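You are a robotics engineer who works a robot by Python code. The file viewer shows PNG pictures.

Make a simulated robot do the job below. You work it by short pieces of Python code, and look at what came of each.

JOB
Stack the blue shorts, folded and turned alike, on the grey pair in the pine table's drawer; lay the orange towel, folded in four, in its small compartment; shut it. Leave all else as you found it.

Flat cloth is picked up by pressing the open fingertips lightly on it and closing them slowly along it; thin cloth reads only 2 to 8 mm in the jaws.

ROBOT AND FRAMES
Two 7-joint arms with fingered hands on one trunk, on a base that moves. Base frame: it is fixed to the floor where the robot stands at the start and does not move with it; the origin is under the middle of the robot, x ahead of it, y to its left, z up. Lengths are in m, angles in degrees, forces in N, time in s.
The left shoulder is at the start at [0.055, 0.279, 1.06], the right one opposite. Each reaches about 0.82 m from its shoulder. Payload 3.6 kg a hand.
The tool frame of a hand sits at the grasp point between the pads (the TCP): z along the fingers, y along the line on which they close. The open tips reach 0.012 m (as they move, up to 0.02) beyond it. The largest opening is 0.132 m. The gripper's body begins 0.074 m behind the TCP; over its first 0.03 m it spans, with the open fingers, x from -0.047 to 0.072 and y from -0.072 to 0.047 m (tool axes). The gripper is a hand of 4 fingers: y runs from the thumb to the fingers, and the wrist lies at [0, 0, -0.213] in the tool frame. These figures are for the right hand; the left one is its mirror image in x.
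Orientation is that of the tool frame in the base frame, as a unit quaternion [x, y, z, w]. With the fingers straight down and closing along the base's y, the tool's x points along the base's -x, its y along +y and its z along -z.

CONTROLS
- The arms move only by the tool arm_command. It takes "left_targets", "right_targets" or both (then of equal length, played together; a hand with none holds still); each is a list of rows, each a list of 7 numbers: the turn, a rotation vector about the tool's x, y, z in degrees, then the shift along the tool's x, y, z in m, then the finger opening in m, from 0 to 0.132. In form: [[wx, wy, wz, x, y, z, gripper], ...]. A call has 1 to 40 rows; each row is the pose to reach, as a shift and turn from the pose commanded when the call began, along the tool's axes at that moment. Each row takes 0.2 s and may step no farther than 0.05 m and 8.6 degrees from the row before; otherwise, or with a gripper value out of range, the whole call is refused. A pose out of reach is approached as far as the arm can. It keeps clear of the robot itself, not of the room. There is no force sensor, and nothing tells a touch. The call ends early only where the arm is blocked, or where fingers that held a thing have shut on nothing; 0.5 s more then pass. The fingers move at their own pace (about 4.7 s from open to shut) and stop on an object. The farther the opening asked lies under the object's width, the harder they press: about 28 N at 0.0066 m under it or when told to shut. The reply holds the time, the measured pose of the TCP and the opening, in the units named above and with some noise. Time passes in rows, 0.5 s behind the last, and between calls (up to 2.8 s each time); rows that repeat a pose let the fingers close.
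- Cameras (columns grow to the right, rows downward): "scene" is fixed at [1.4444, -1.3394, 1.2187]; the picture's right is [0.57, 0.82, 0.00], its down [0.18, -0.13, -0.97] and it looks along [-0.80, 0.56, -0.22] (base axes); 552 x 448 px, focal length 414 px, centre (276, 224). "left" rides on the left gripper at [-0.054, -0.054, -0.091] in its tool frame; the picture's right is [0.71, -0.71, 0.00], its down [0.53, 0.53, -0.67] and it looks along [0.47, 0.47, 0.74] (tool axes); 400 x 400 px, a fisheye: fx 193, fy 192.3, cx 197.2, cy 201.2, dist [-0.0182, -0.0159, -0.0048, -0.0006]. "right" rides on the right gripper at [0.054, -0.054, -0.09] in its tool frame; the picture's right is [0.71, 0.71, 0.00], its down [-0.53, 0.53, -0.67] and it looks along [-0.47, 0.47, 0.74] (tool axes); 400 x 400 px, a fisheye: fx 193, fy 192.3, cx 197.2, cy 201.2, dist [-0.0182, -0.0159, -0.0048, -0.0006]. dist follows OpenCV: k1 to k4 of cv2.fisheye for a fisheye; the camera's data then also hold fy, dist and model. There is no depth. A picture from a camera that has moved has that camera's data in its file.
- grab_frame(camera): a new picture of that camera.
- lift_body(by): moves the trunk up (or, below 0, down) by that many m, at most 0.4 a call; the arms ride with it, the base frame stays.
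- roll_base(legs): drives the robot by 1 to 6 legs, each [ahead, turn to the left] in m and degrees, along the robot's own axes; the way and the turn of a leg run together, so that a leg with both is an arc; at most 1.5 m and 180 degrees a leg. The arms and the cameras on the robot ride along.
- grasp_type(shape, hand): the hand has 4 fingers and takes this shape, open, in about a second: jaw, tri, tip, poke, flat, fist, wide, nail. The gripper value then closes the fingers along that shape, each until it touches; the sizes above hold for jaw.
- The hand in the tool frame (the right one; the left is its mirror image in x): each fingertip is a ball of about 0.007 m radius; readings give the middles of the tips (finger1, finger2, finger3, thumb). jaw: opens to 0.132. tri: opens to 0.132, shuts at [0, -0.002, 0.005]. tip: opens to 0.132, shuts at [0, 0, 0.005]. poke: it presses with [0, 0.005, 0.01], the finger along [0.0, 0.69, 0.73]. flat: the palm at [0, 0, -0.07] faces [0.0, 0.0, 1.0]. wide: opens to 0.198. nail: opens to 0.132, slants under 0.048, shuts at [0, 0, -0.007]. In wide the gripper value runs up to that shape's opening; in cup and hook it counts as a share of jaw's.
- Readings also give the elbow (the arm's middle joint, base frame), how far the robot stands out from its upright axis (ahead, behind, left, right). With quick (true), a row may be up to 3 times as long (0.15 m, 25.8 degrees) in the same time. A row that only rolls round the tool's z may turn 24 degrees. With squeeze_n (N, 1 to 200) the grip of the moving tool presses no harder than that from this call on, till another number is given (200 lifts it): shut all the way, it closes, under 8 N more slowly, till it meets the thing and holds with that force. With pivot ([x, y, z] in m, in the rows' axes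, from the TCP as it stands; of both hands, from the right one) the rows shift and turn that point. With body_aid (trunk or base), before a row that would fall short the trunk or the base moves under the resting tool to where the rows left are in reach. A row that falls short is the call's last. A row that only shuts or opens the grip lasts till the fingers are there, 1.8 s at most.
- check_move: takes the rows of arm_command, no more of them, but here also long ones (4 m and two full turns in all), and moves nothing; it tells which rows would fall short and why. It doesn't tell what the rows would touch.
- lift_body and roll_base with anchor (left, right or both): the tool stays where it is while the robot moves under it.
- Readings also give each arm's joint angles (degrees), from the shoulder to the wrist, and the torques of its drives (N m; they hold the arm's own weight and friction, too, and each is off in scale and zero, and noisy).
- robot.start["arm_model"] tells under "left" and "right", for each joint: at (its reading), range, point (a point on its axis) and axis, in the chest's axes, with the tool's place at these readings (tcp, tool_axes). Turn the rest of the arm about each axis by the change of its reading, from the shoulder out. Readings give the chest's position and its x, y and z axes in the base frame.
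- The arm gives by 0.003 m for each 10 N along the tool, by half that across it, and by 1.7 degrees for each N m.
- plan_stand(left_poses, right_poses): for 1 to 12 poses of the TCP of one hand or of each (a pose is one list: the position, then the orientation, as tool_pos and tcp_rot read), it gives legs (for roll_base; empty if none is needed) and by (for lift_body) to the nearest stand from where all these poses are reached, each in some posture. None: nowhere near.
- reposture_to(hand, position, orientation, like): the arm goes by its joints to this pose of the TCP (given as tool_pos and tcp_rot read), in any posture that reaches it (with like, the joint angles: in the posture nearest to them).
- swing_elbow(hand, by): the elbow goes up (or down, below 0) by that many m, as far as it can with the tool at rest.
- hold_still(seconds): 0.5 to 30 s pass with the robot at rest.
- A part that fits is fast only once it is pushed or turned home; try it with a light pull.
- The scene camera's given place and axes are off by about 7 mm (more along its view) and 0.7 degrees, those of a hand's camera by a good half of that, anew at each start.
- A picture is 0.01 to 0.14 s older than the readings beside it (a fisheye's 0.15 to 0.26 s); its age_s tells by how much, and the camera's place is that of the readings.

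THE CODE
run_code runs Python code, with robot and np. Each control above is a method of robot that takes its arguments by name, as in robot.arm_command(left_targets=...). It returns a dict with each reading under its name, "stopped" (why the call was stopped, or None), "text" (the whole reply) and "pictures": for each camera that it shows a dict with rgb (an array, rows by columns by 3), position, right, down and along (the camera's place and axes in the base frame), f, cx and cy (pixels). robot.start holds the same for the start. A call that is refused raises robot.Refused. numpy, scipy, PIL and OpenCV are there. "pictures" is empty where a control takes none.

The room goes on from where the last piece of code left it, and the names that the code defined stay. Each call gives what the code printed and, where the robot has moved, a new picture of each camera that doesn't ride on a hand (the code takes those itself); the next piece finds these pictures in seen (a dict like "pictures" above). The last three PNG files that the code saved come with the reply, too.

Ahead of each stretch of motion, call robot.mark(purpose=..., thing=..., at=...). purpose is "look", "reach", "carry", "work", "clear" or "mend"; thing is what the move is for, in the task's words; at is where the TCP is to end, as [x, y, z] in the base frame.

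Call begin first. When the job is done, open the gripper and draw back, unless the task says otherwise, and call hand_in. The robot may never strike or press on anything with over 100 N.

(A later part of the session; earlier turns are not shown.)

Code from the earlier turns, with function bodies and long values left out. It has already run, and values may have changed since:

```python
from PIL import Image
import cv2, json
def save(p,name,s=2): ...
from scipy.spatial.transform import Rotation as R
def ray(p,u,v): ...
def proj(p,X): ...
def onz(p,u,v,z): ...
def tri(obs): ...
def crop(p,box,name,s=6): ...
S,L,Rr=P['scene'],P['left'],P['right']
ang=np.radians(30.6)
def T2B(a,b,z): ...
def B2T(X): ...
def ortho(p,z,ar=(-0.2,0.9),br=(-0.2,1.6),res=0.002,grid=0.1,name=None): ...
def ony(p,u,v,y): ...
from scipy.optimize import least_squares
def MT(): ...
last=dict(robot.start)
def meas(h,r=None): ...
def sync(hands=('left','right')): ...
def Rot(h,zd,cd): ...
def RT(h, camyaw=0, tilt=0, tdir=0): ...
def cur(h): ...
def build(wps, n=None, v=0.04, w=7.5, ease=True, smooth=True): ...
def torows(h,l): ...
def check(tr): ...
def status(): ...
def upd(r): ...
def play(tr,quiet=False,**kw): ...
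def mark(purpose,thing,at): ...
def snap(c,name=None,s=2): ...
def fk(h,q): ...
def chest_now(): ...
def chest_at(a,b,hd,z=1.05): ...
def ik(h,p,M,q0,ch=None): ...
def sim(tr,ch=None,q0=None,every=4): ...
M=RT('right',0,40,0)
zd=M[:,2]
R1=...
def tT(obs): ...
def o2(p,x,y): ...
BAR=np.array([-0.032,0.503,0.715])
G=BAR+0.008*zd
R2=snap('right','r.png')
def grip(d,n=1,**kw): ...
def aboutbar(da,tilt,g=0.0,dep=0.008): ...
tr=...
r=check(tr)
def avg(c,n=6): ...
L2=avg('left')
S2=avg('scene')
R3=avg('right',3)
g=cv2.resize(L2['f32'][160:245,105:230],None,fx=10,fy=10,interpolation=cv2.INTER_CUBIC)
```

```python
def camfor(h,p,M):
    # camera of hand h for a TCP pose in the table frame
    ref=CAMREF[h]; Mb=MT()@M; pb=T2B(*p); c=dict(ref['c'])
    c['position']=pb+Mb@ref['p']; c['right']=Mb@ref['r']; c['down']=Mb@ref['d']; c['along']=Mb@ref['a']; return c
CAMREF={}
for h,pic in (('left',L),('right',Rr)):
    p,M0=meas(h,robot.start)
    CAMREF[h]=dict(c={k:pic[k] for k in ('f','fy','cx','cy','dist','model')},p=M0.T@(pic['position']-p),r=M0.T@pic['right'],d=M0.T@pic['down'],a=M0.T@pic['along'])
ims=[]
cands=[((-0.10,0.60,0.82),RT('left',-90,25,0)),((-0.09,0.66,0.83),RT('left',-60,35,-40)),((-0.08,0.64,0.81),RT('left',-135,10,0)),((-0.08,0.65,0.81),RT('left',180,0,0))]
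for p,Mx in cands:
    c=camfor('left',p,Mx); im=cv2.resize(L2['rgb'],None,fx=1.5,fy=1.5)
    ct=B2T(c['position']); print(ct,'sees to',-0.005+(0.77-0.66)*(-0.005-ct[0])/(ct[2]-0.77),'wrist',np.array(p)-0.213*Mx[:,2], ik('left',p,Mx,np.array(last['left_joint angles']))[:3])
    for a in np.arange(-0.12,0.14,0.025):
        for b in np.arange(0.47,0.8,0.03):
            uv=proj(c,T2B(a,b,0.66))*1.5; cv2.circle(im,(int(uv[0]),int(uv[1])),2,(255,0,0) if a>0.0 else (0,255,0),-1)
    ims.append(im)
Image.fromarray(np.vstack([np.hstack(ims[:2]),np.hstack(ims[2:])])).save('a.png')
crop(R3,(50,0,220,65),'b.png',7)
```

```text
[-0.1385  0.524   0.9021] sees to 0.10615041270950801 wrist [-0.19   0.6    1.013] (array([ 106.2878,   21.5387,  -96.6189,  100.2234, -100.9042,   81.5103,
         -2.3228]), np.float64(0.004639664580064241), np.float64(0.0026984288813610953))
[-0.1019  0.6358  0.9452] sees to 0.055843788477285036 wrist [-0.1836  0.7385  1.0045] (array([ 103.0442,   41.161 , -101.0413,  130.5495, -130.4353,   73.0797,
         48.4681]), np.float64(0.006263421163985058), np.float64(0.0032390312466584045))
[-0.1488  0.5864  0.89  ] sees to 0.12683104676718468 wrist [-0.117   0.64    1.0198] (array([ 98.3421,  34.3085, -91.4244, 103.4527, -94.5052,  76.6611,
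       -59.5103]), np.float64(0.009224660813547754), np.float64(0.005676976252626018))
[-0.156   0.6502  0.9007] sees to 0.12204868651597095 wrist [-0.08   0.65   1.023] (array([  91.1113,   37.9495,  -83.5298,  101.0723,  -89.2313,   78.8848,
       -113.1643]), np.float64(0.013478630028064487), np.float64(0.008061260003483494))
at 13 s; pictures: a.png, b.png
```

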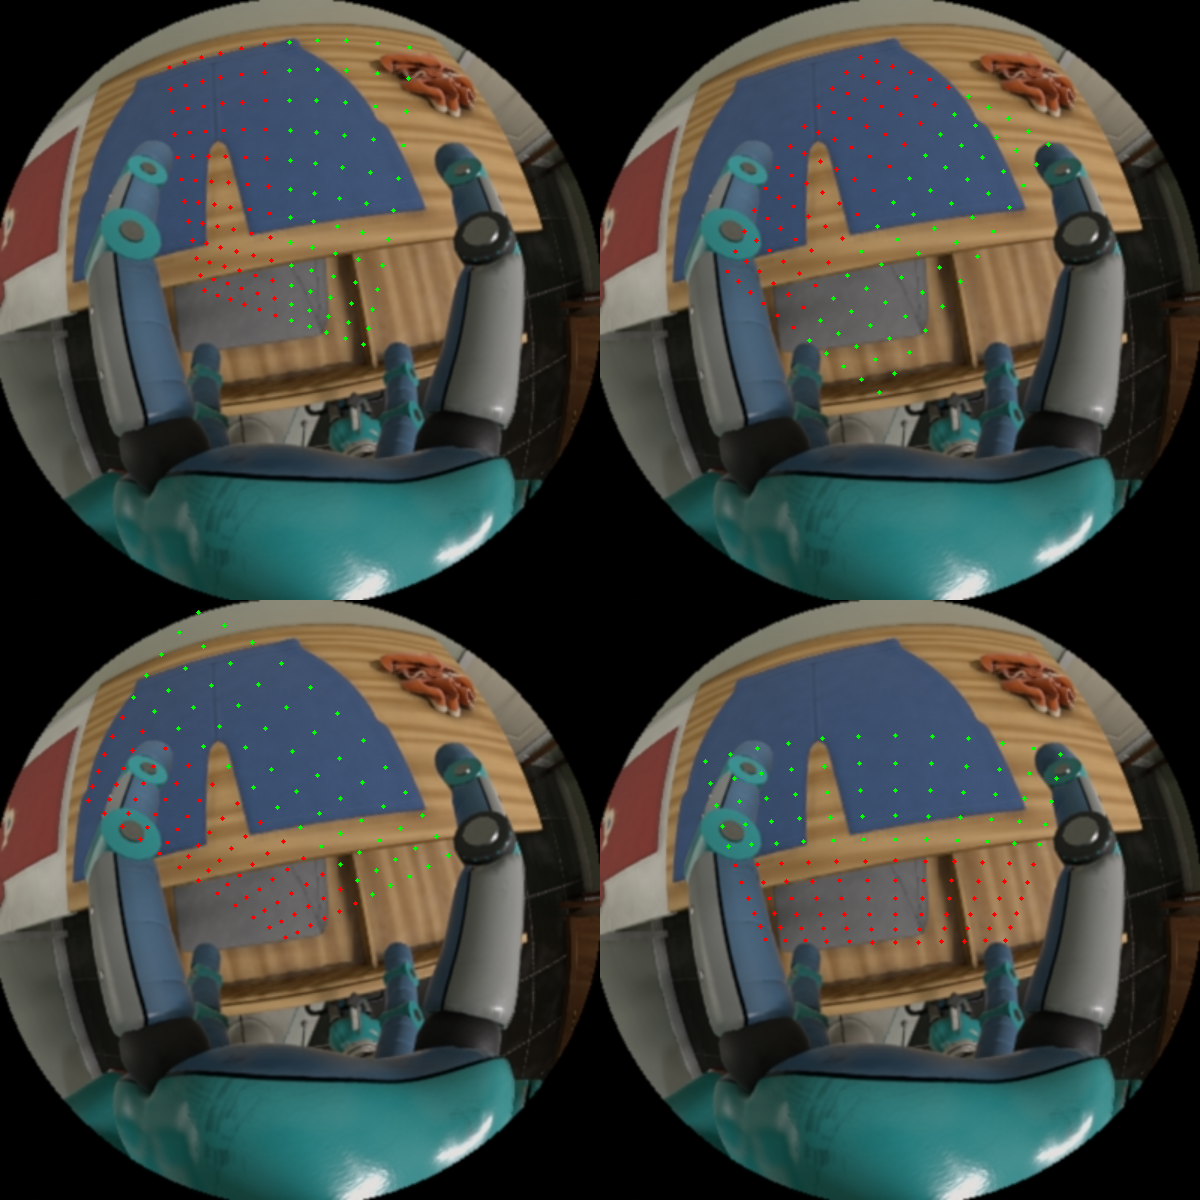

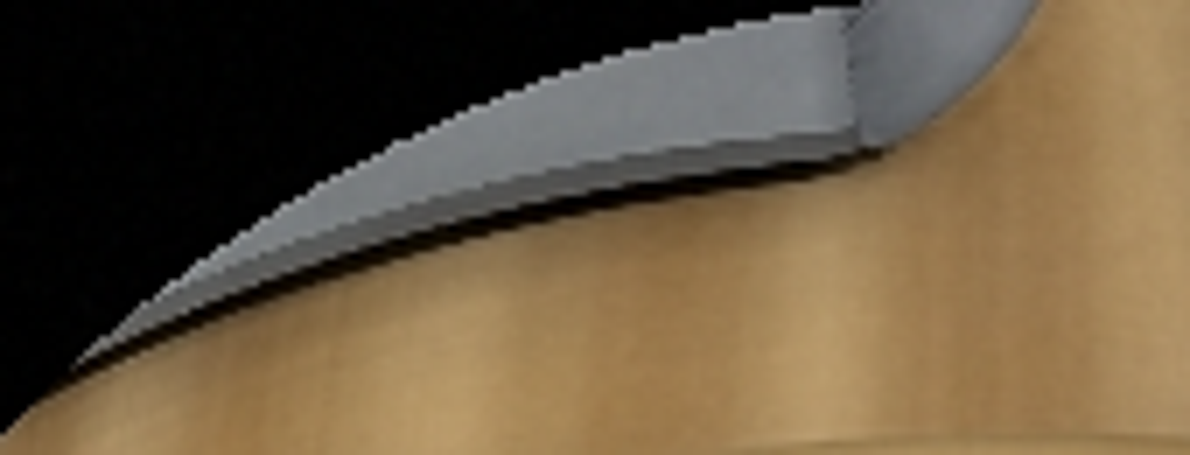

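```python
pl=(-0.11,0.60,0.805)
tr=build({'left':[(pl,RT('left',-90,22,0),0.132)]})
r=check(tr)
if 'fall short' not in r['text']:
    mark('look','grey pair of shorts',pl)
    play(tr)
    L3=avg('left'); save(L3,'l.png')
    ortho(L3,0.665,ar=(-0.25,0.2),br=(0.35,0.95),res=0.0006,name='o.png',grid=0.05)
```

```text
every row is in reach
left fingertips at the last pose, as now bent (base frame): [[0.501, 0.001, 0.821], [0.449, 0.09, 0.821], [0.366, 0.041, 0.783], [0.419, -0.048, 0.783]]
left T [-0.1112  0.6004  0.8063] err [-0.0012  0.0004  0.0013] rerr 0.2 gap 0.1319 q [104.1, 21.3, -95.5, 100.3, -100.7, 80.7, -2.2] elb [-0.0522  0.8288  1.117 ]
right T [-0.2631  0.5031  0.7092] err [0.0012 0.0001 0.0017] rerr 0.3 gap 0.0 q [98.4, 43.4, -122.5, 132.5, -143.0, 50.6, 56.4] elb [-0.3839  0.298   1.109 ]
base [-0.4944  0.8029] hd -30.6 chest [-0.478   0.794   1.0503] t 15.7
at 16 s; pictures: scene, l.png, o.png
```

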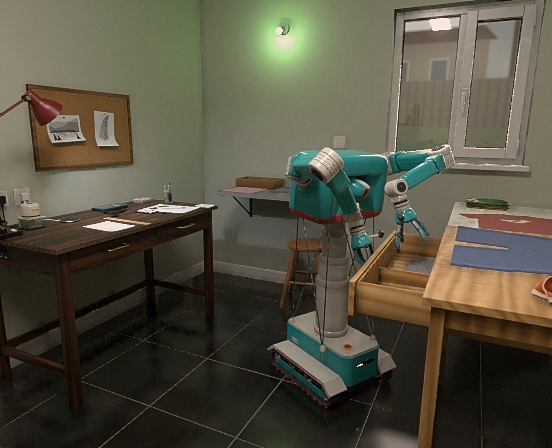

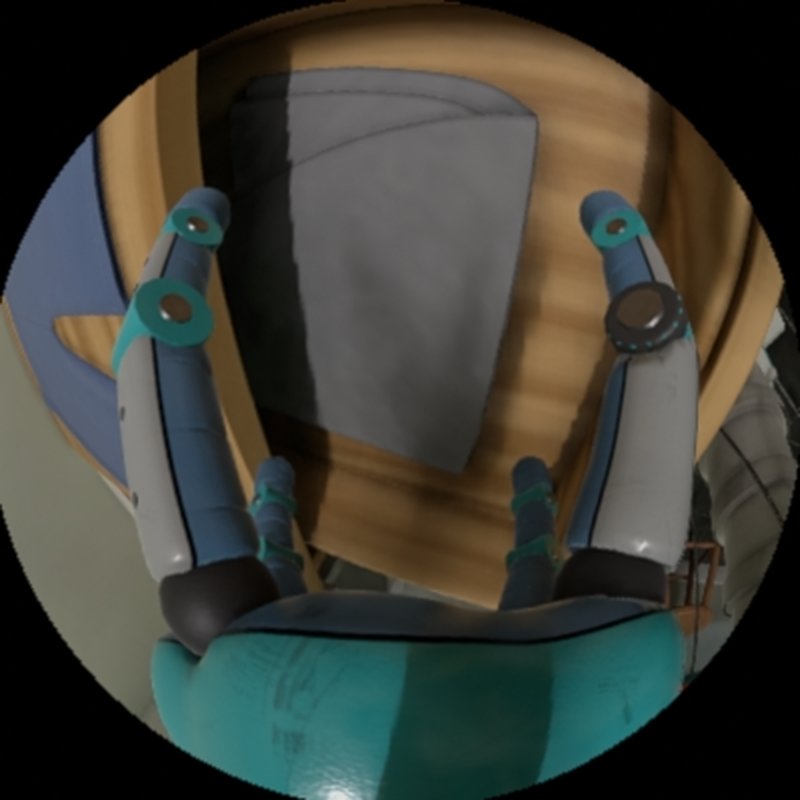

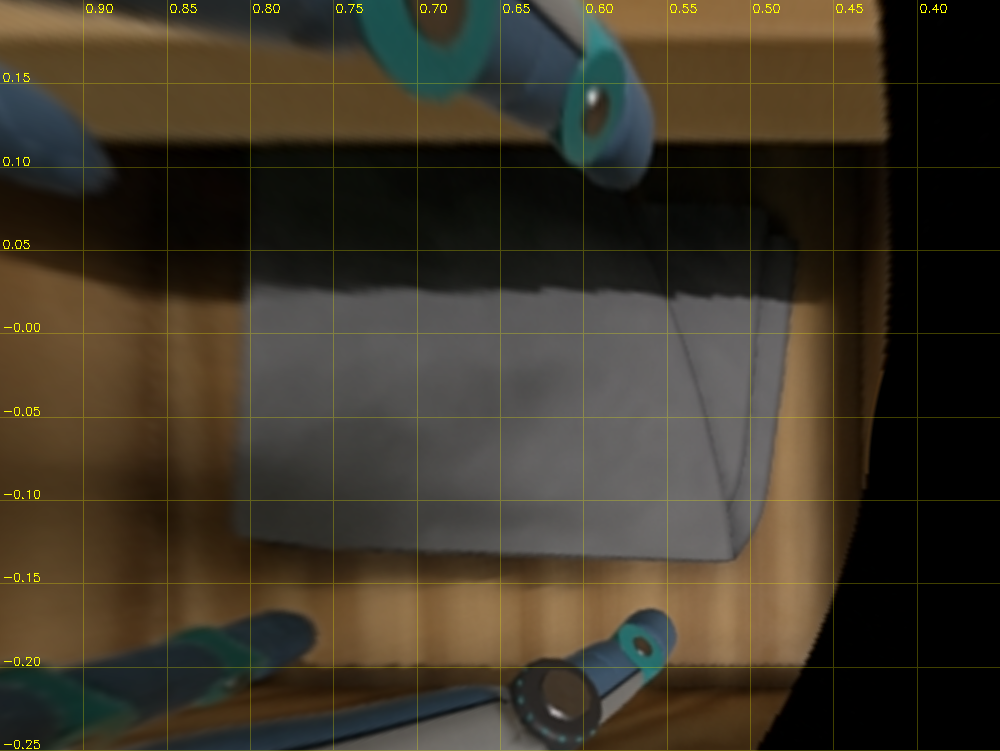

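```python
L3=avg('left',24)
def gam(p,g=0.5,k=1.0):
    q=dict(p); q['rgb']=np.clip(255*k*(p['f32']/255)**g,0,255).astype(np.uint8); return q
q=dict(L3); q['rgb']=np.clip(L3['f32']*6,0,255).astype(np.uint8)
ortho(q,0.675,ar=(-0.05,0.2),br=(0.40,0.95),res=0.0005,name='o.png',grid=0.05)
tT([o2(L3,538,117),(L2,105+1100/10-.5,160+625/10-.5),(R3,50+860/7-.5,135/7-.5)])
tT([o2(L3,463,473),(L2,105+160/10-.5,160+738/10-.5),(S2,340+680/9,220+320/9)])
print('floor/wall', tT([(S2,340+520/9,220+300/9),o2(L3,528,520)]))
for nm,(x,y) in dict(div_top_front=(358,425),div_bot_front=(355,552),rside_top_front=(175,555),lside_top_front=(522,120),lside_bot_front=(520,298),front_R_top=(88,545),front_R_bot=(75,855),front_L_top=(490,88)).items():
    d=ray(S2,340+x/9,220+y/9); o=B2T(S2['position']); dT=MT().T@d; a0=-0.205 if 'front_' not in nm else -0.235
    print(nm,o+dT*(a0-o[0])/dT[0])
```

```text
[-0.1326  0.5141  0.695 ] [[np.float64(-5.1), np.float64(1.0)], [np.float64(-1.1), np.float64(2.3)], [np.float64(8.7), np.float64(-1.3)]]
[-0.113   0.7971  0.6676] [[np.float64(-4.9), np.float64(-3.6)], [np.float64(-1.5), np.float64(-1.0)], [np.float64(-3.3), np.float64(-0.5)]]
[-0.1964  0.8848  0.6425] [[np.float64(-1.8), np.float64(-0.3)], [np.float64(-3.6), np.float64(-1.1)]]
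floor/wall [-0.1964  0.8848  0.6425]
div_top_front [-0.205   0.5142  0.6845]
div_bot_front [-0.205   0.5256  0.6211]
rside_top_front [-0.205   0.1582  0.7465]
lside_top_front [-0.205   0.9755  0.7177]
lside_bot_front [-0.205   1.0167  0.6044]
front_R_top [-0.235   0.153   0.7474]
front_R_bot [-0.235   0.153   0.6284]
front_L_top [-0.235   1.0592  0.7143]
at 16 s; pictures: o.png
```

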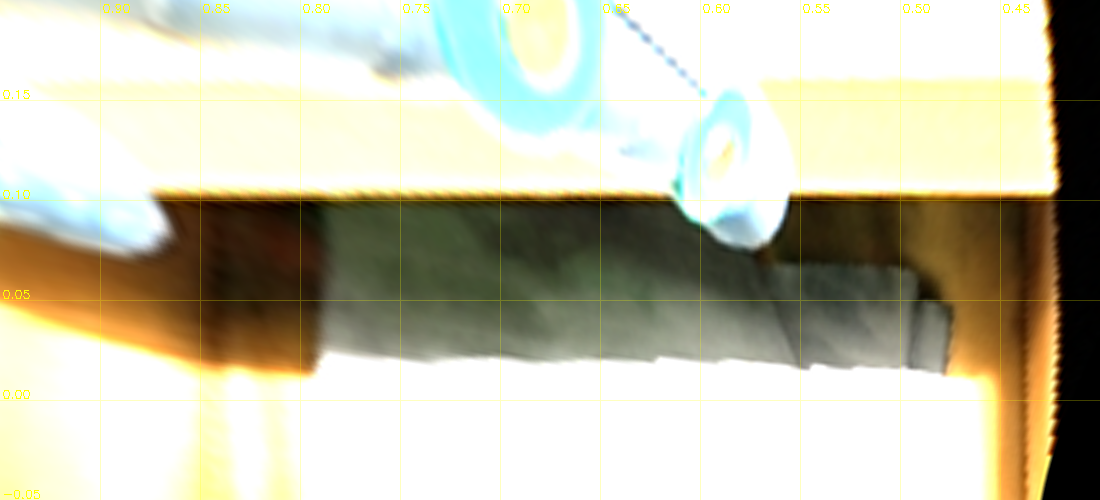

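```python
def base_now():
    x=last['robot x, y, heading']; t=B2T([x[0],x[1],0]); return np.array([t[0],t[1],x[2]-np.degrees(ang)])
def virt(st,p,M):
    # pose (table frame) as seen from stand st -> the same robot-relative pose at the present stand
    b=base_now(); Z=R.from_euler('z',b[2]-st[2],degrees=True).as_matrix()
    return Z@(np.array(p)-[st[0],st[1],0])+[b[0],b[1],0],Z@M
def vcheck(seq,short=True):
    # seq: list of (stand,{hand:(p,M)})
    tr={}
    for st,d in seq:
        for h,(p,M) in d.items():
            tr.setdefault(h,[]).append((*virt(st,p,M),0.02))
    r=robot.check_move(**{h+'_targets':torows(h,l) for h,l in tr.items()})
    t=[x for x in r['text'].split('\n') if 'fingertips' not in x]
    print(' | '.join(t)); return r
for st in [(-0.215,0.70,8),(-0.215,0.70,-10),(-0.215,0.62,0),(-0.215,0.55,0),(-0.215,0.62,-15),(-0.215,0.50,10)]:
  for tl,td in [(60,-90),(45,-80)]:
    print(st,tl,td,end=' ')
    vcheck([(st,{'left':((0.12,0.85,0.98),RT('left',-90,0,0)),'right':((0.2,0.25,0.98),RT('right',0,20,0))}),
            (st,{'left':((0.12,0.62,0.95),RT('left',-90,30,-90)),'right':((0.42,0.45,0.95),RT('right',0,40,0))}),
            (st,{'left':((0.085,0.355,0.84),RT('left',td,tl,td)),'right':((0.47,0.45,0.83),RT('right',0,45,0))})])
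```

```text
(-0.215, 0.7, 8) 60 -90 left hand would fall short: row 3 (row 3: the arm would meet the robot's body; short by 0.093 m and 10.0 degrees; no clear posture reaches the last pose from here; with body_aid the robot looks for a place from which the rows are in reach) | right hand would fall short: row 1 (row 1: joint 4, 6 at its end (1 is at the shoulder); short by 0.306 m and 26.0 degrees; another posture of the arm reaches the last pose; with body_aid the robot looks for a place from which the rows are in reach)
(-0.215, 0.7, 8) 45 -80 left hand would fall short: row 3 (row 3: the arm would meet the robot's body; short by 0.136 m and 8.0 degrees; no clear posture reaches the last pose from here; with body_aid the robot looks for a place from which the rows are in reach) | right hand would fall short: row 1 (row 1: joint 4, 6 at its end (1 is at the shoulder); short by 0.306 m and 26.0 degrees; another posture of the arm reaches the last pose; with body_aid the robot looks for a place from which the rows are in reach)
(-0.215, 0.7, -10) 60 -90 every row is in reach
(-0.215, 0.7, -10) 45 -80 left hand would fall short: row 3 (row 3: the arm would meet the robot's body; short by 0.012 m and 1.0 degrees; the last pose is in reach with the trunk moved by -0.3 m; with body_aid the robot looks for a place from which the rows are in reach)
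(-0.215, 0.62, 0) 60 -90 every row is in reach
(-0.215, 0.62, 0) 45 -80 every row is in reach
(-0.215, 0.55, 0) 60 -90 every row is in reach
(-0.215, 0.55, 0) 45 -80 every row is in reach
(-0.215, 0.62, -15) 60 -90 every row is in reach
(-0.215, 0.62, -15) 45 -80 every row is in reach
(-0.215, 0.5, 10) 60 -90 right hand would fall short: row 1 (row 1: joint 3, 4 at its end (1 is at the shoulder); short by 0.192 m and 24.0 degrees; another posture of the arm reaches the last pose; with body_aid the robot looks for a place from which the rows are in reach)
(-0.215, 0.5, 10) 45 -80 right hand would fall short: row 1 (row 1: joint 3, 4 at its end (1 is at the shoulder); short by 0.192 m and 24.0 degrees; another posture of the arm reaches the last pose; with body_aid the robot looks for a place from which the rows are in reach)
at 16 s; pictures: scene
```

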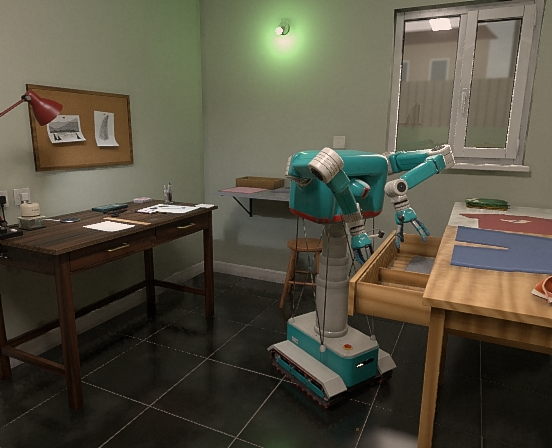

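```python
ST1=(-0.23,0.72,30)
pL,ML=virt(ST1,(0.10,0.93,0.93),RT('left',-90,0,0)); print(pL)
tr=build({'left':[((-0.10,0.61,0.89),),((-0.12,0.62,0.93),RT('left',-110,8,0),0.132)],
          'right':[aboutbar(-0.17,26),aboutbar(0.003,40)]},v=0.025)
sim(tr)
r=check(tr)
if 'fall short' not in r['text']:
    mark('work','drawer',aboutbar(0.003,40)[0])
    play(tr)
    R4=snap('right','r.png')
```

```text
[-0.1494  0.6184  0.93  ]
left 0 [-0.108  0.601  0.817] [ 105.   22.  -95.  100. -100.   81.   -3.] e 0.0 0.0 elb [-0.05  0.83  1.12]
left 4 [-0.1    0.612  0.898] [111.  29. -89. 103. -91.  85. -11.] e 0.0 0.0 elb [-0.05  0.86  1.17]
left 8 [-0.108  0.618  0.925] [110.  34. -83. 102. -83.  86. -27.] e 0.0 0.0 elb [-0.04  0.88  1.17]
left 11 [-0.12  0.62  0.93] [109.  34. -81. 102. -80.  86. -35.] e 0.0 0.0 elb [-0.03  0.88  1.17]
right 0 [-0.257  0.503  0.708] [  98.   43. -122.  131. -144.   50.   56.] e 0.0 0.0 elb [-0.38  0.3   1.1 ]
right 4 [-0.182  0.503  0.708] [  97.   39. -119.  120. -145.   46.   55.] e 0.0 0.0 elb [-0.37  0.31  1.1 ]
right 8 [-0.086  0.503  0.708] [  95.   32. -116.  103. -146.   40.   53.] e 0.0 0.0 elb [-0.34  0.34  1.08]
right 11 [-0.024  0.503  0.709] [  94.   26. -115.   89. -145.   34.   50.] e 0.0 0.0 elb [-0.32  0.36  1.06]
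every row is in reach
left fingertips at the last pose, as now bent (base frame): [[0.474, -0.008, 0.931], [0.454, 0.093, 0.936], [0.354, 0.074, 0.922], [0.373, -0.027, 0.917]]
right fingertips at the last pose, as now bent (base frame): [[0.564, -0.02, 0.709], [0.558, -0.023, 0.705], [0.554, -0.016, 0.704], [0.559, -0.013, 0.709]]
left T [-0.1212  0.6207  0.9313] err [-0.0012  0.0007  0.0013] rerr 0.2 gap 0.1319 q [109.3, 34.2, -80.7, 102.1, -79.6, 86.8, -34.8] elb [-0.0344  0.8848  1.1709]
right T [-0.0273  0.5029  0.7078] err [-0.0034 -0.0001 -0.0011] rerr 0.2 gap 0.0029 q [94.5, 26.8, -114.9, 90.6, -146.1, 35.1, 51.3] elb [-0.3263  0.3578  1.0642]
base [-0.4944  0.8029] hd -30.6 chest [-0.4783  0.7938  1.0495] t 18.6
at 19 s; pictures: scene, r.png
```

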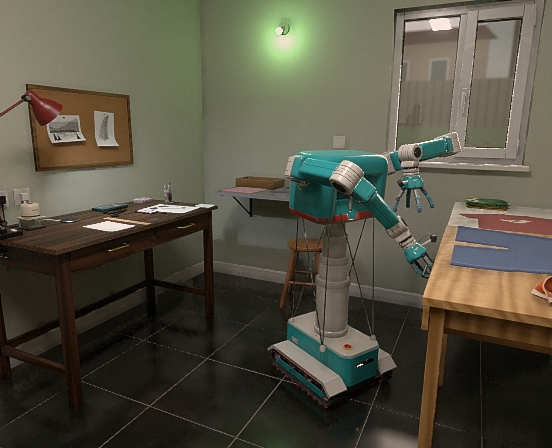

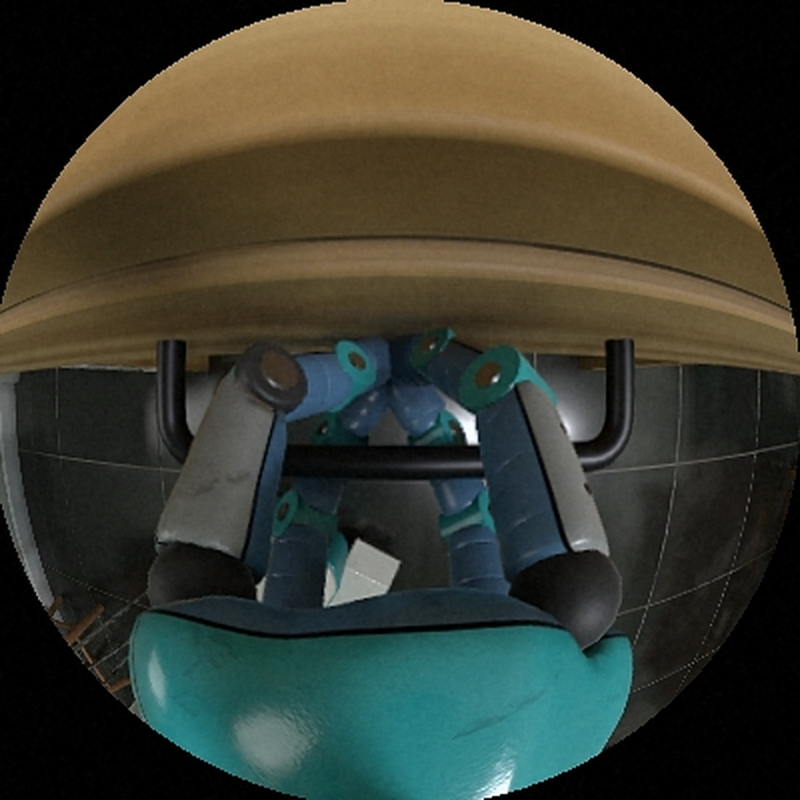

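```python
print(B2T(onz(R4,197,230.5,0.717)))
play(build({'right':[aboutbar(0.013,40)]},n=2),quiet=True)
R4=snap('right'); print(B2T(onz(R4,197,230.5,0.717))); save(R4,'r.png')
status()
pR,MR=virt(ST1,(0.42,0.80,0.95),RT('right',-45,0,0)); print(pR)
```

```text
[-0.0469  0.5033  0.717 ]
[-0.0368  0.5032  0.717 ]
left T [-0.1212  0.6206  0.9317] err [-0.0012  0.0006  0.0017] rerr 0.2 gap 0.1319 q [109.3, 34.2, -80.7, 102.1, -79.6, 86.8, -34.7] elb [-0.0344  0.8848  1.1709]
right T [-0.0171  0.5031  0.7076] err [-0.0032  0.0001 -0.0013] rerr 0.2 gap 0.003 q [94.7, 25.6, -115.1, 87.8, -144.1, 33.5, 49.7] elb [-0.3218  0.3634  1.0629]
base [-0.4944  0.8029] hd -30.6 chest [-0.4784  0.7939  1.0496] t 19.4
[-0.1056  0.2758  0.95  ]
at 19 s; pictures: scene, r.png
```

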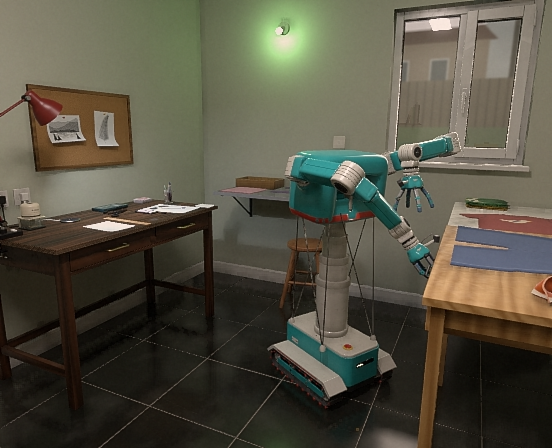

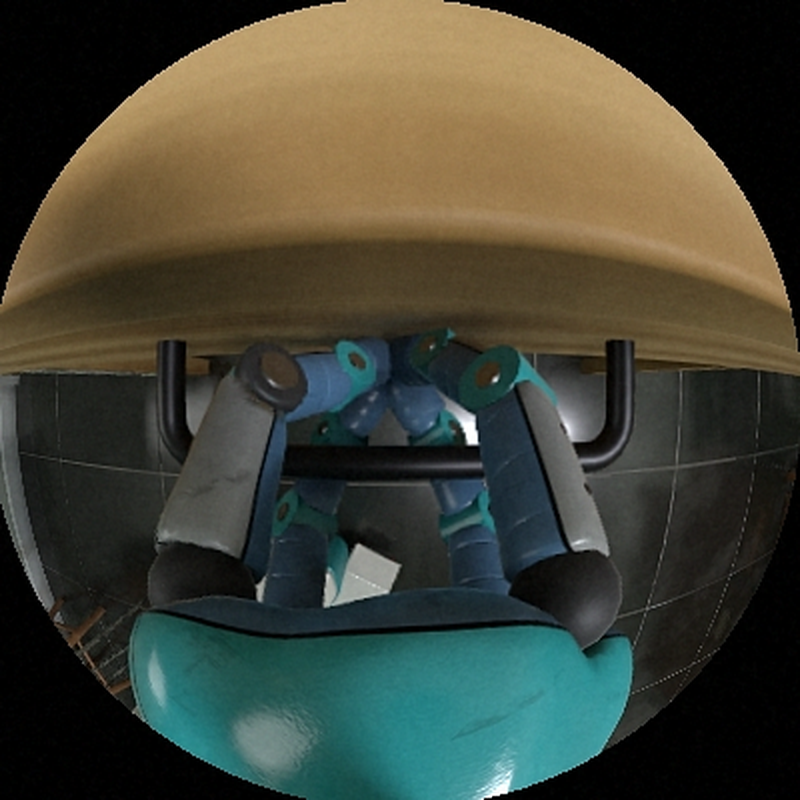

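```python
pR,MR=virt(ST1,(0.42,0.79,0.95),RT('right',-60,0,0))
pL,ML=virt(ST1,(0.12,0.93,0.93),RT('left',-135,0,0))
mark('clear','drawer handle',pR)
g0=aboutbar(-0.002,40,0.046)
play({'right':[(aboutbar(0.004,40)[0],M,0.02),g0,g0,g0]},quiet=True)
print(last['right_finger_gap'])
```

```text
0.0482
at 21 s; pictures: scene
```

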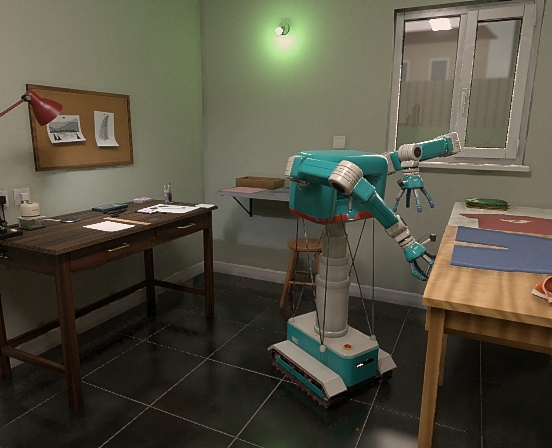

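```python
lc=cur('left')
tr=build({'right':[(g0[0]-0.07*zd,M,0.05),(pR,MR,0.132)],'left':[(lc[0],lc[1]),(pL,ML,0.132)]})
sim(tr,every=6)
r=check(tr)
if 'fall short' not in r['text']:
    play(tr)
    for h in ('left','right'):
        r=robot.grasp_type(shape='tip',hand=h); upd(r); print(last[h+'_fingertips'],last[h+'_finger_gap'])
    R5=snap('right','r.png')
```

```text
right 0 [-0.041  0.503  0.722] [  95.   30. -114.   95. -147.   37.   52.] e 0.0 0.0 elb [-0.33  0.35  1.07]
right 6 [-0.095  0.485  0.841] [ 109.   41. -106.  112. -118.   55.   66.] e 0.0 0.0 elb [-0.37  0.33  1.16]
right 12 [-0.11   0.409  0.918] [113.  49. -99.  99. -85.  69.  73.] e 0.0 0.0 elb [-0.4   0.31  1.2 ]
right 18 [-0.114  0.281  0.95 ] [108.  50. -98.  65. -66.  85.  75.] e 0.0 0.0 elb [-0.41  0.3   1.17]
right 19 [-0.114  0.271  0.95 ] [108.  49. -98.  61. -65.  86.  75.] e 0.0 0.0 elb [-0.4   0.3   1.17]
left 0 [-0.12  0.62  0.93] [109.  34. -81. 102. -80.  87. -35.] e 0.0 0.0 elb [-0.03  0.88  1.17]
left 6 [-0.122  0.619  0.93 ] [107.  35. -79. 102. -80.  87. -59.] e 0.0 0.0 elb [-0.03  0.89  1.16]
left 12 [-0.128  0.612  0.93 ] [105.  33. -76. 100. -79.  88. -90.] e 0.0 0.0 elb [-0.03  0.88  1.15]
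left 18 [-0.139  0.602  0.93 ] [ 103.   30.  -74.   96.  -78.   90. -121.] e 0.0 0.0 elb [-0.03  0.87  1.14]
left 19 [-0.14   0.601  0.93 ] [ 103.   30.  -74.   96.  -78.   90. -123.] e 0.0 0.0 elb [-0.03  0.87  1.14]
right hand would fall short: row 7, 8 (row 7: the arm would meet the other arm; short by 0.017 m and 7.0 degrees; another posture of the arm reaches the last pose; with body_aid the robot looks for a place from which the rows are in reach)
left fingertips at the last pose, as now bent (base frame): [[0.369, -0.057, 0.927], [0.469, -0.03, 0.927], [0.442, 0.07, 0.927], [0.343, 0.043, 0.926]]
right fingertips at the last pose, as now bent (base frame): [[0.575, -0.286, 0.947], [0.575, -0.244, 0.947], [0.616, -0.245, 0.947], [0.617, -0.286, 0.947]]
at 21 s; pictures: scene
```

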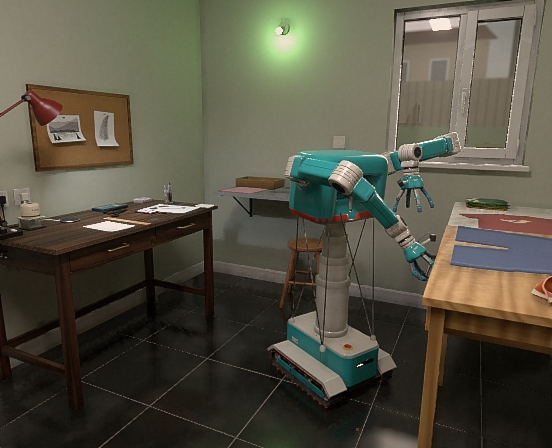

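```python
tr=build({'right':[(g0[0]-0.06*zd,M,0.05),((-0.11,0.40,0.83),RT('right',-35,25,0),0.08),(pR,MR,0.132)],'left':[(lc[0],lc[1]),((-0.125,0.625,0.93),RT('left',-140,4,0)),(pL,ML,0.132)]})
r=check(tr)
if 'fall short' not in r['text']:
    play(tr)
    for h in ('left','right'):
        r=robot.grasp_type(shape='tip',hand=h); upd(r); print(last[h+'_fingertips'],last[h+'_finger_gap'])
    R5=snap('right','r.png')
```

```text
every row is in reach
left fingertips at the last pose, as now bent (base frame): [[0.369, -0.057, 0.927], [0.469, -0.03, 0.927], [0.442, 0.07, 0.927], [0.343, 0.043, 0.926]]
right fingertips at the last pose, as now bent (base frame): [[0.575, -0.286, 0.947], [0.575, -0.244, 0.947], [0.616, -0.245, 0.947], [0.617, -0.286, 0.947]]
left T [-0.1409  0.6017  0.9318] err [-0.0013  0.0007  0.0018] rerr 0.4 gap 0.1319 q [103.3, 30.4, -73.1, 96.3, -77.9, 90.2, -122.6] elb [-0.0309  0.871   1.138 ]
right T [-0.1146  0.2713  0.9516] err [-0.0003  0.0004  0.0016] rerr 0.2 gap 0.1316 q [115.7, 47.5, -115.0, 61.4, -52.0, 79.2, 71.0] elb [-0.4     0.3179  1.2019]
base [-0.4944  0.8029] hd -30.6 chest [-0.4781  0.794   1.0497] t 25.1
[[-0.0961, 0.0004, -0.0086], [0.0005, 0.0734, 0.0059], [0.0964, 0.0004, -0.0086], [-0.0003, -0.0732, 0.0057]] 0.1319
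[[0.0943, 0.0005, -0.008], [-0.0006, 0.0729, 0.0056], [-0.095, 0.0007, -0.0086], [-0.0002, -0.0732, 0.0054]] 0.1316
at 27 s; pictures: scene, r.png
```

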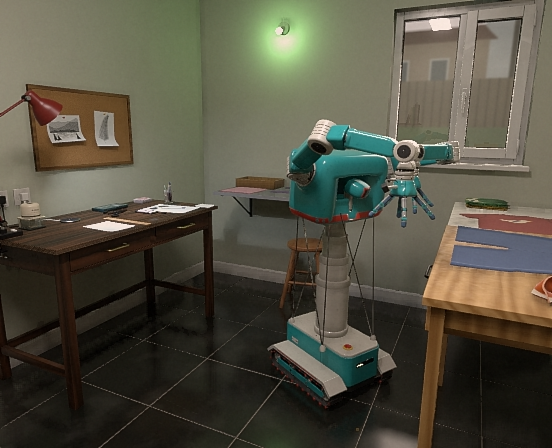

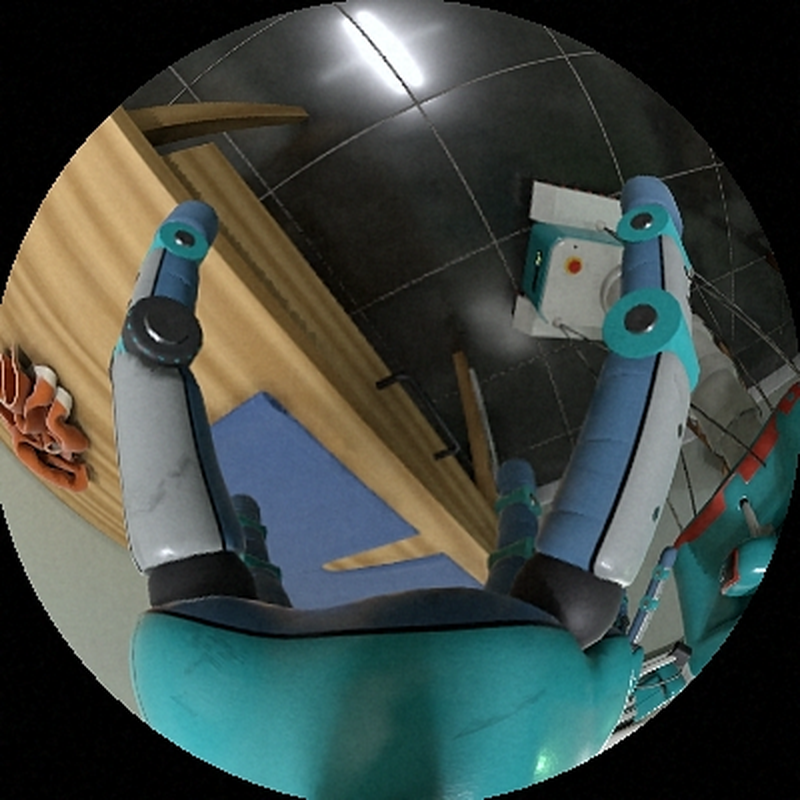

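```python
def TL(M,tilt,tdir):
    t=np.radians(tdir); return R.from_rotvec(np.array([np.sin(t),-np.cos(t),0])*np.radians(tilt)).as_matrix()@M
MW=RT('right',-60,0,0); MH=RT('left',-140,0,0)
for ST1 in [(-0.23,0.72,30),(-0.23,0.75,32),(-0.225,0.73,35)]:
  for hd2 in (-12,):
    ST2=(ST1[0],ST1[1],hd2); print(ST1,hd2)
    seq=[(ST1,{'right':((0.479,0.835,0.812),TL(MW,4,75)),'left':((0.10,0.93,0.812),MH)}),
         (ST1,{'right':((0.479,0.77,0.93),TL(MW,20,10)),'left':((0.10,0.85,1.0),TL(MH,15,-90))}),
         (ST1,{'right':((0.479,0.60,0.97),TL(MW,50,10)),'left':((0.10,0.68,1.06),TL(MH,40,-90))}),
         (ST2,{'right':((0.479,0.60,0.97),TL(MW,50,10)),'left':((0.10,0.68,1.06),TL(MH,40,-90))}),
         (ST2,{'right':((0.479,0.50,0.93),TL(MW,45,0)),'left':((0.10,0.44,1.0),TL(MH,45,-90))}),
         (ST2,{'right':((0.479,0.44,0.83),TL(MW,40,0)),'left':((0.10,0.345,0.85),TL(MH,50,-90))})]
    vcheck(seq)
```

```text
(-0.23, 0.72, 30) -12
left hand would fall short: row 5, 6 (row 5: the arm would meet the other arm; short by 0.034 m and 1.0 degrees; another posture of the arm reaches the last pose; with body_aid the robot looks for a place from which the rows are in reach)
(-0.23, 0.75, 32) -12
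left hand would fall short: row 5, 6 (row 5: the arm would meet the other arm; short by 0.048 m and 1.0 degrees; the last pose is in reach with the trunk moved by -0.3 m; with body_aid the robot looks for a place from which the rows are in reach)
(-0.225, 0.73, 35) -12
left hand would fall short: row 5, 6 (row 5: the arm would meet the other arm; short by 0.029 m and 1.0 degrees; the last pose is in reach with the trunk moved by -0.3 m; with body_aid the robot looks for a place from which the rows are in reach)
at 27 s; pictures: scene
```

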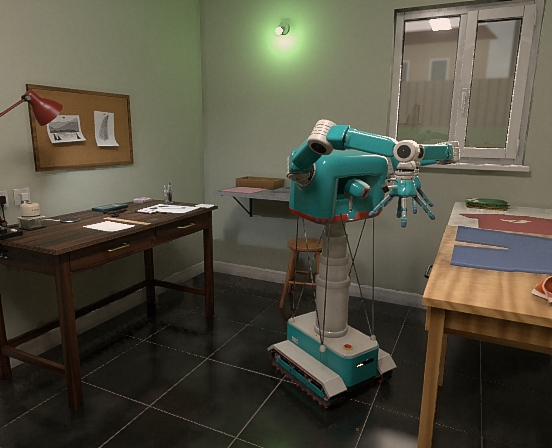

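```python
def legsim(st,legs):
    a,b,h=st
    for s,t in legs:
        tr_=np.radians(t); ch=s*(np.sin(tr_/2)/(tr_/2) if abs(t)>1e-6 else 1); d=np.radians(h+t/2)
        a+=ch*np.cos(d); b+=ch*np.sin(d); h+=t
    return np.array([a,b,h])
def resync(hands=('left','right')):
    sync(hands)
def drive(legs,**kw):
    r=robot.roll_base(legs=[[float(s),float(t)] for s,t in legs],**kw); upd(r); resync(); status(); return r
ST1=(-0.232,0.725,30)
MW=RT('right',30,0,0); MH=RT('left',-54,0,0)
ST2=(ST1[0],ST1[1],-35)
vcheck([(ST1,{'right':((0.479,0.835,0.812),MW),'left':((0.10,0.93,0.812),MH)}),
        (ST1,{'right':((0.479,0.77,0.93),MW),'left':((0.10,0.85,1.0),TL(MH,10,-90))}),
        (ST1,{'right':((0.479,0.62,0.98),TL(MW,15,60)),'left':((0.11,0.70,1.06),TL(MH,30,-90))}),
        (ST1,{'right':((0.479,0.44,0.83),TL(MW,35,80)),'left':((0.17,0.61,0.97),TL(MH,35,-90))}),
        (ST1,{'right':((0.40,0.33,0.97),TL(MW,20,80)),'left':((0.17,0.61,0.97),TL(MH,35,-90))}),
        (ST2,{'right':virt((base_now()[0],base_now()[1],0),(0,0,0),np.eye(3))[:0] or ((0.10,0.02,0.97),RT('right',-35,20,15)),'left':((0.17,0.61,0.97),TL(MH,35,-90))}),
        (ST2,{'right':((0.10,0.02,0.97),RT('right',-35,20,15)),'left':((0.10,0.345,0.83),TL(MH,10,90))})])
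b0=base_now(); dh=ST1[2]-b0[2]
s=least_squares(lambda x:(legsim(b0,[(x[0],0),(x[1],dh)])-ST1)[:2],[0.1,0.1]).x; print(s,dh)
```

```text
left hand would fall short: row 4, 5, 6, 7 (row 4: the arm would meet the robot's body; short by 0.103 m and 4.0 degrees; no clear posture reaches the last pose from here; it does with the base 0.2 m ahead and 0.0 to the left and the trunk moved by -0.3; it does with the tool turned by [-27.0, -13.0, 1.0] degrees about the base axes; with body_aid the robot looks for a place from which the rows are in reach) | right hand would fall short: row 1 (row 1: the arm is stretched; short by 0.015 m and 8.0 degrees; another posture of the arm reaches the last pose; with body_aid the robot looks for a place from which the rows are in reach)
[0.1516 0.1382] 60.60000000000001
at 27 s; pictures: scene
```

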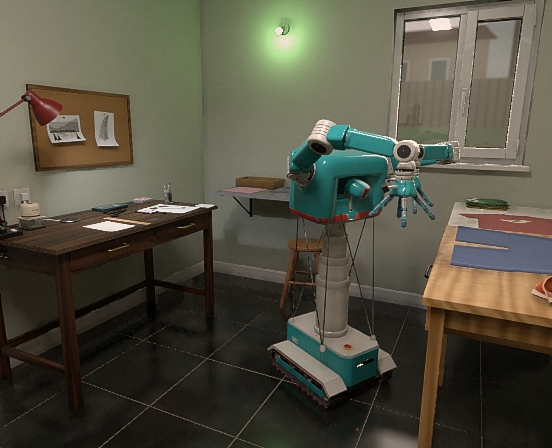

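```python
ST1=(-0.222,0.765,33); ST2=(-0.23,0.762,3); ST3=(-0.235,0.762,-38)
Rp=((0.12,0.08,0.97),RT('right',-20,20,0))
vcheck([(ST1,{'right':((0.479,0.835,0.812),TL(MW,4,-15)),'left':((0.10,0.93,0.812),MH)}),
        (ST1,{'right':((0.479,0.77,0.93),TL(MW,10,0)),'left':((0.10,0.87,1.0),TL(MH,10,-90))}),
        (ST1,{'right':((0.479,0.66,0.98),TL(MW,35,15)),'left':((0.11,0.76,1.05),TL(MH,20,-90))}),
        (ST2,{'right':((0.479,0.66,0.98),TL(MW,35,15)),'left':((0.11,0.76,1.05),TL(MH,20,-90))}),
        (ST2,{'right':((0.479,0.44,0.83),TL(MW,35,20)),'left':((0.15,0.59,0.97),TL(MH,25,-90))}),
        (ST2,{'right':((0.35,0.30,0.97),TL(MW,20,20)),'left':((0.15,0.59,0.97),TL(MH,25,-90))}),
        (ST3,{'right':Rp,'left':((0.15,0.59,0.97),TL(MH,25,-90))}),
        (ST3,{'right':Rp,'left':((0.10,0.345,0.83),MH)})])
b0=base_now(); dh=ST1[2]-b0[2]
s=least_squares(lambda x:(legsim(b0,[(x[0],0),(x[1],dh)])-ST1)[:2],[0.1,0.1]).x; print(s,dh)
```

```text
left hand would fall short: row 8 (row 8: the arm would meet the robot's body; short by 0.046 m and 4.0 degrees; no clear posture reaches the last pose from here; it does with the base 0.1 m ahead and 0.0 to the left; it does with the tool turned by [-13.0, -7.0, 0.0] degrees about the base axes; with body_aid the robot looks for a place from which the rows are in reach)
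[0.0826 0.212 ] 63.60000000000001
at 27 s; pictures: scene
```

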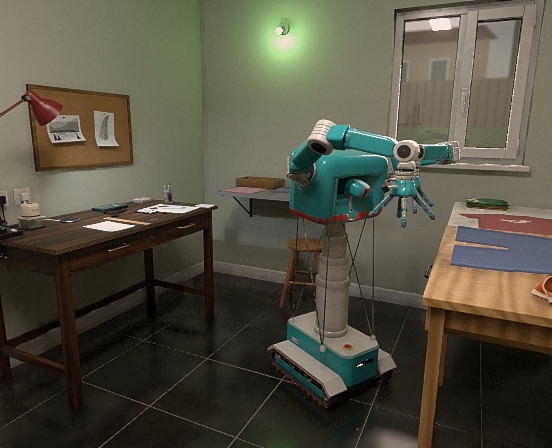

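```python
mark('reach','blue shorts',(0.42,0.80,0.95))
r=drive([(s[0],0),(s[1],dh)])
print(r['text'][:300])
R6=avg('right',3); L6=avg('left',3); save(R6,'r.png'); save(L6,'l.png')
a=ortho(R6,0.803,ar=(-0.05,0.65),br=(0.45,1.1),res=0.001,grid=0.05); b=ortho(L6,0.803,ar=(-0.05,0.65),br=(0.45,1.1),res=0.001,grid=0.05)
Image.fromarray(np.hstack([b,a])).save('o.png')
```

```text
left T [0.1397 0.9516 0.9314] err [0. 0. 0.] rerr 0.0 gap 0.1318 q [103.4, 30.5, -73.2, 96.4, -77.9, 90.4, -122.5] elb [-0.0529  1.1675  1.1381]
right T [0.4485 0.83   0.9519] err [0. 0. 0.] rerr 0.0 gap 0.1316 q [115.7, 47.4, -115.0, 61.4, -52.0, 79.4, 71.0] elb [0.2828 0.5939 1.202 ]
base [-0.1958  0.7226] hd 33.3 chest [-0.1796  0.7312  1.0496] t 31.4
clock: 31.4
left_tool_pos: [0.4688, 0.4502, 0.9314]
left_tcp_rot: [0.47, 0.883, 0.0, 0.0]
left_finger_gap: 0.1318
left_shape: tip
left_fingertips: [[-0.0955, -0.0006, -0.008], [0.0005, 0.0734, 0.0059], [0.0948, 0.0003, -0.0082], [-0.0003, -0.0732, 0.0057]]
left_joint angles: [103.4, 30.5, -73.2, 96.
at 31 s; pictures: scene, r.png, l.png, o.png
```

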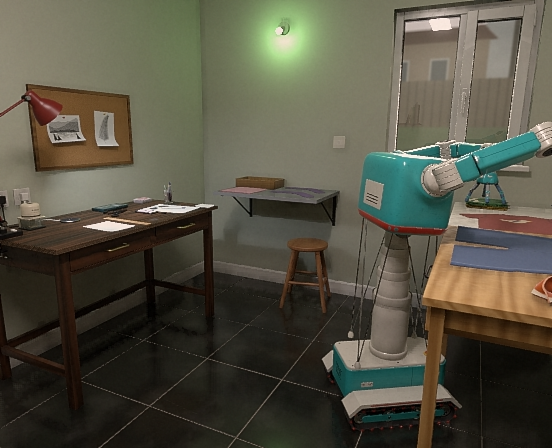

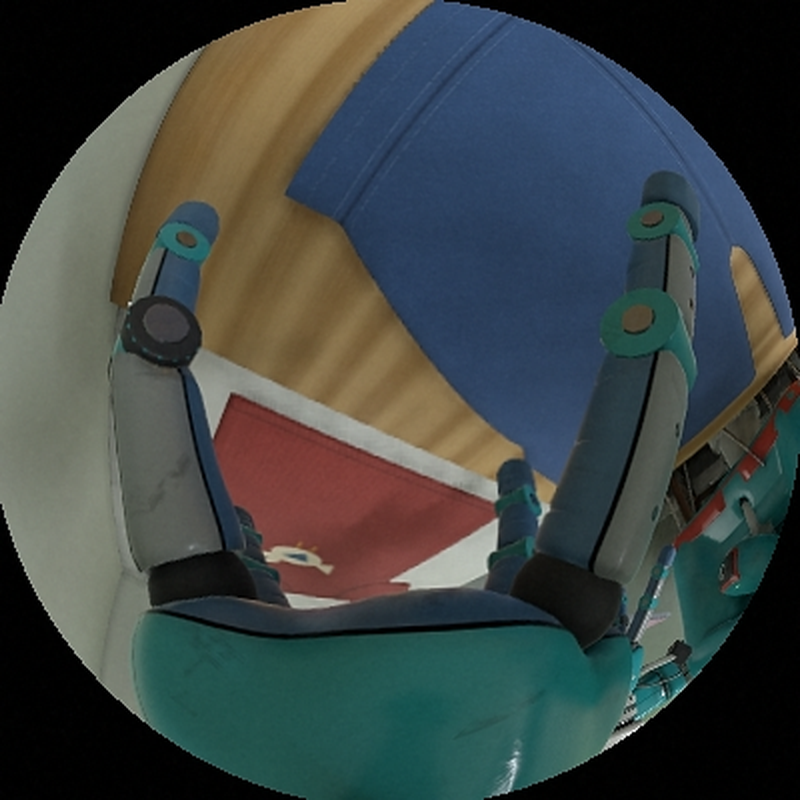

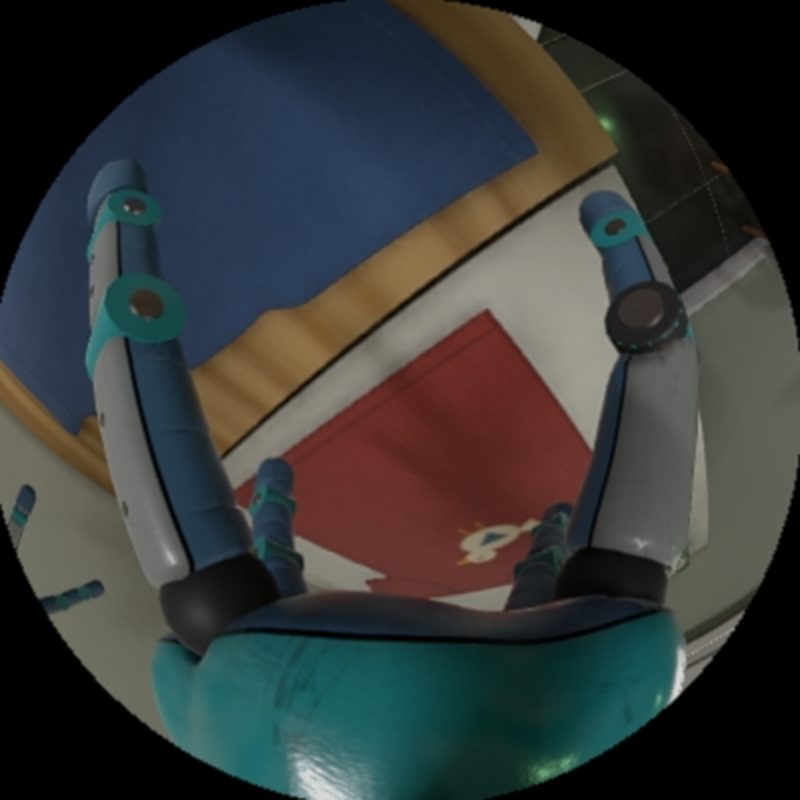

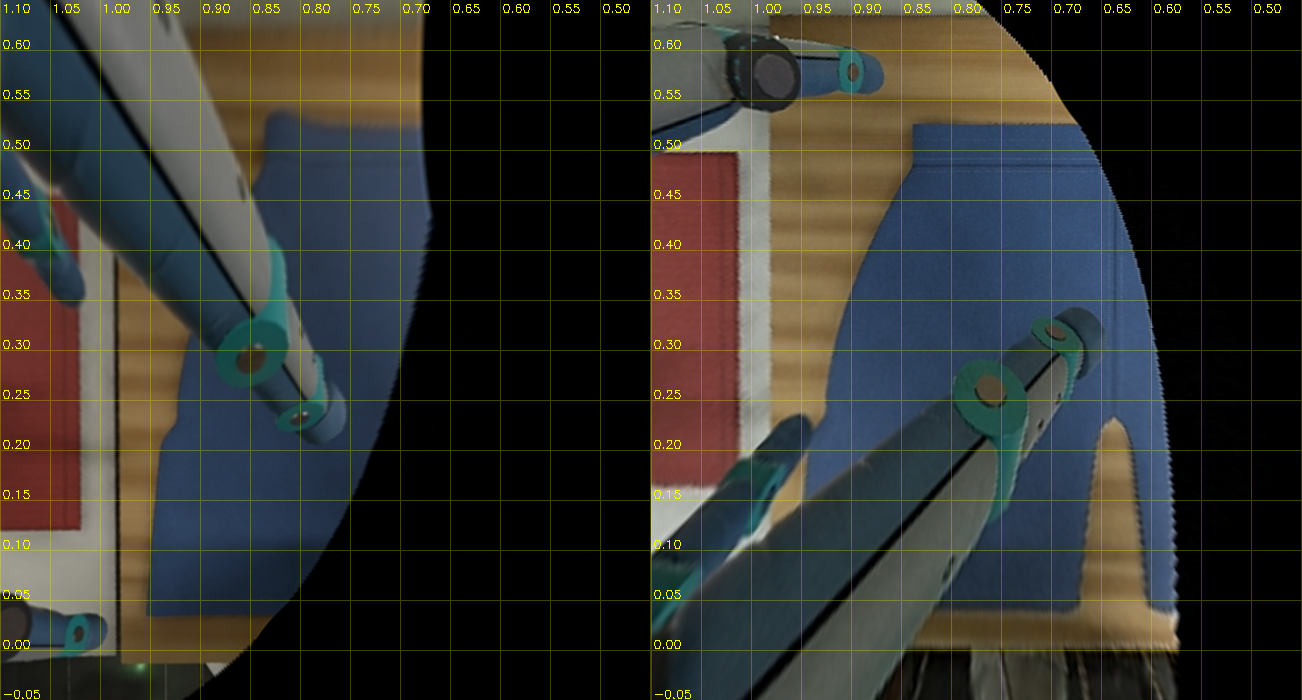

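```python
MW=RT('right',40,0,0); MH=RT('left',-51,0,0)
def ydir(M): return M[:,1]
print(MW[:,1],MH[:,1])
OP=0.06
Wc=np.array([0.492,0.838-0.006-0.037,0.83]); Hc=np.array([0.082,0.950-0.006-0.037,0.83])
tr=build({'right':[(Wc+[0,0,0.04],MW,OP),(Wc,)],'left':[(Hc+[0,0,0.04],MH,OP),(Hc,)]})
sim(tr,every=8)
r=check(tr)
if 'fall short' not in r['text']:
    mark('reach','blue shorts',Wc)
    play(tr)
    print(last['left_fingertips'],last['right_fingertips'])
    R7=avg('right',3); L7=avg('left',3); Image.fromarray(np.hstack([cv2.resize(x['rgb'],None,fx=2,fy=2,interpolation=cv2.INTER_CUBIC) for x in (L7,R7)])).save('lr.png')
```

```text
[-0.0872 -0.9962  0.    ] [0.1045 0.9945 0.    ]
right 0 [0.451 0.828 0.952] [ 115.   47. -115.   61.  -52.   80.   68.] e 0.0 0.0 elb [0.28 0.59 1.2 ]
right 8 [0.485 0.8   0.923] [ 108.   49. -108.   56.  -59.   81.    7.] e 0.0 0.0 elb [0.3  0.58 1.17]
right 15 [0.492 0.795 0.83 ] [  97.   48. -105.   56.  -64.   73.  -30.] e 0.0 0.0 elb [0.31 0.58 1.11]
left 0 [0.136 0.949 0.931] [ 103.   31.  -73.   97.  -78.   90. -120.] e 0.0 0.0 elb [-0.05  1.17  1.14]
left 8 [0.091 0.914 0.911] [106.  31. -77. 109. -77.  84. -62.] e 0.0 0.0 elb [-0.05  1.16  1.15]
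left 15 [0.082 0.907 0.83 ] [101.  27. -86. 111. -86.  75. -26.] e 0.0 0.0 elb [-0.04  1.16  1.11]
every row is in reach
left fingertips at the last pose, as now bent (base frame): [[0.529, 0.423, 0.838], [0.412, 0.449, 0.825], [0.356, 0.343, 0.838], [0.473, 0.317, 0.825]]
right fingertips at the last pose, as now bent (base frame): [[0.937, 0.536, 0.838], [0.883, 0.429, 0.825], [0.765, 0.453, 0.839], [0.82, 0.561, 0.825]]
left T [0.0819 0.9069 0.8301] err [-0.0001 -0.0001  0.0001] rerr 0.2 gap 0.0593 q [100.9, 27.1, -86.1, 111.3, -86.0, 75.6, -26.0] elb [-0.0421  1.1587  1.1139]
right T [0.4915 0.7944 0.8298] err [-0.0005 -0.0006 -0.0002] rerr 0.4 gap 0.0596 q [96.3, 48.1, -102.9, 56.2, -65.7, 74.2, -29.0] elb [0.3116 0.5779 1.112 ]
base [-0.1958  0.7226] hd 33.3 chest [-0.1798  0.7313  1.0508] t 35.1
[[-0.0928, 0.0, -0.0047], [0.0, 0.036, 0.0048], [0.0921, -0.0001, -0.0058], [0.0002, -0.0368, 0.0047]] [[0.0927, -0.0001, -0.0061], [0.0, 0.0354, 0.0048], [-0.0938, 0.0, -0.007], [0.0005, -0.0375, 0.0049]]
at 35 s; pictures: scene, lr.png
```

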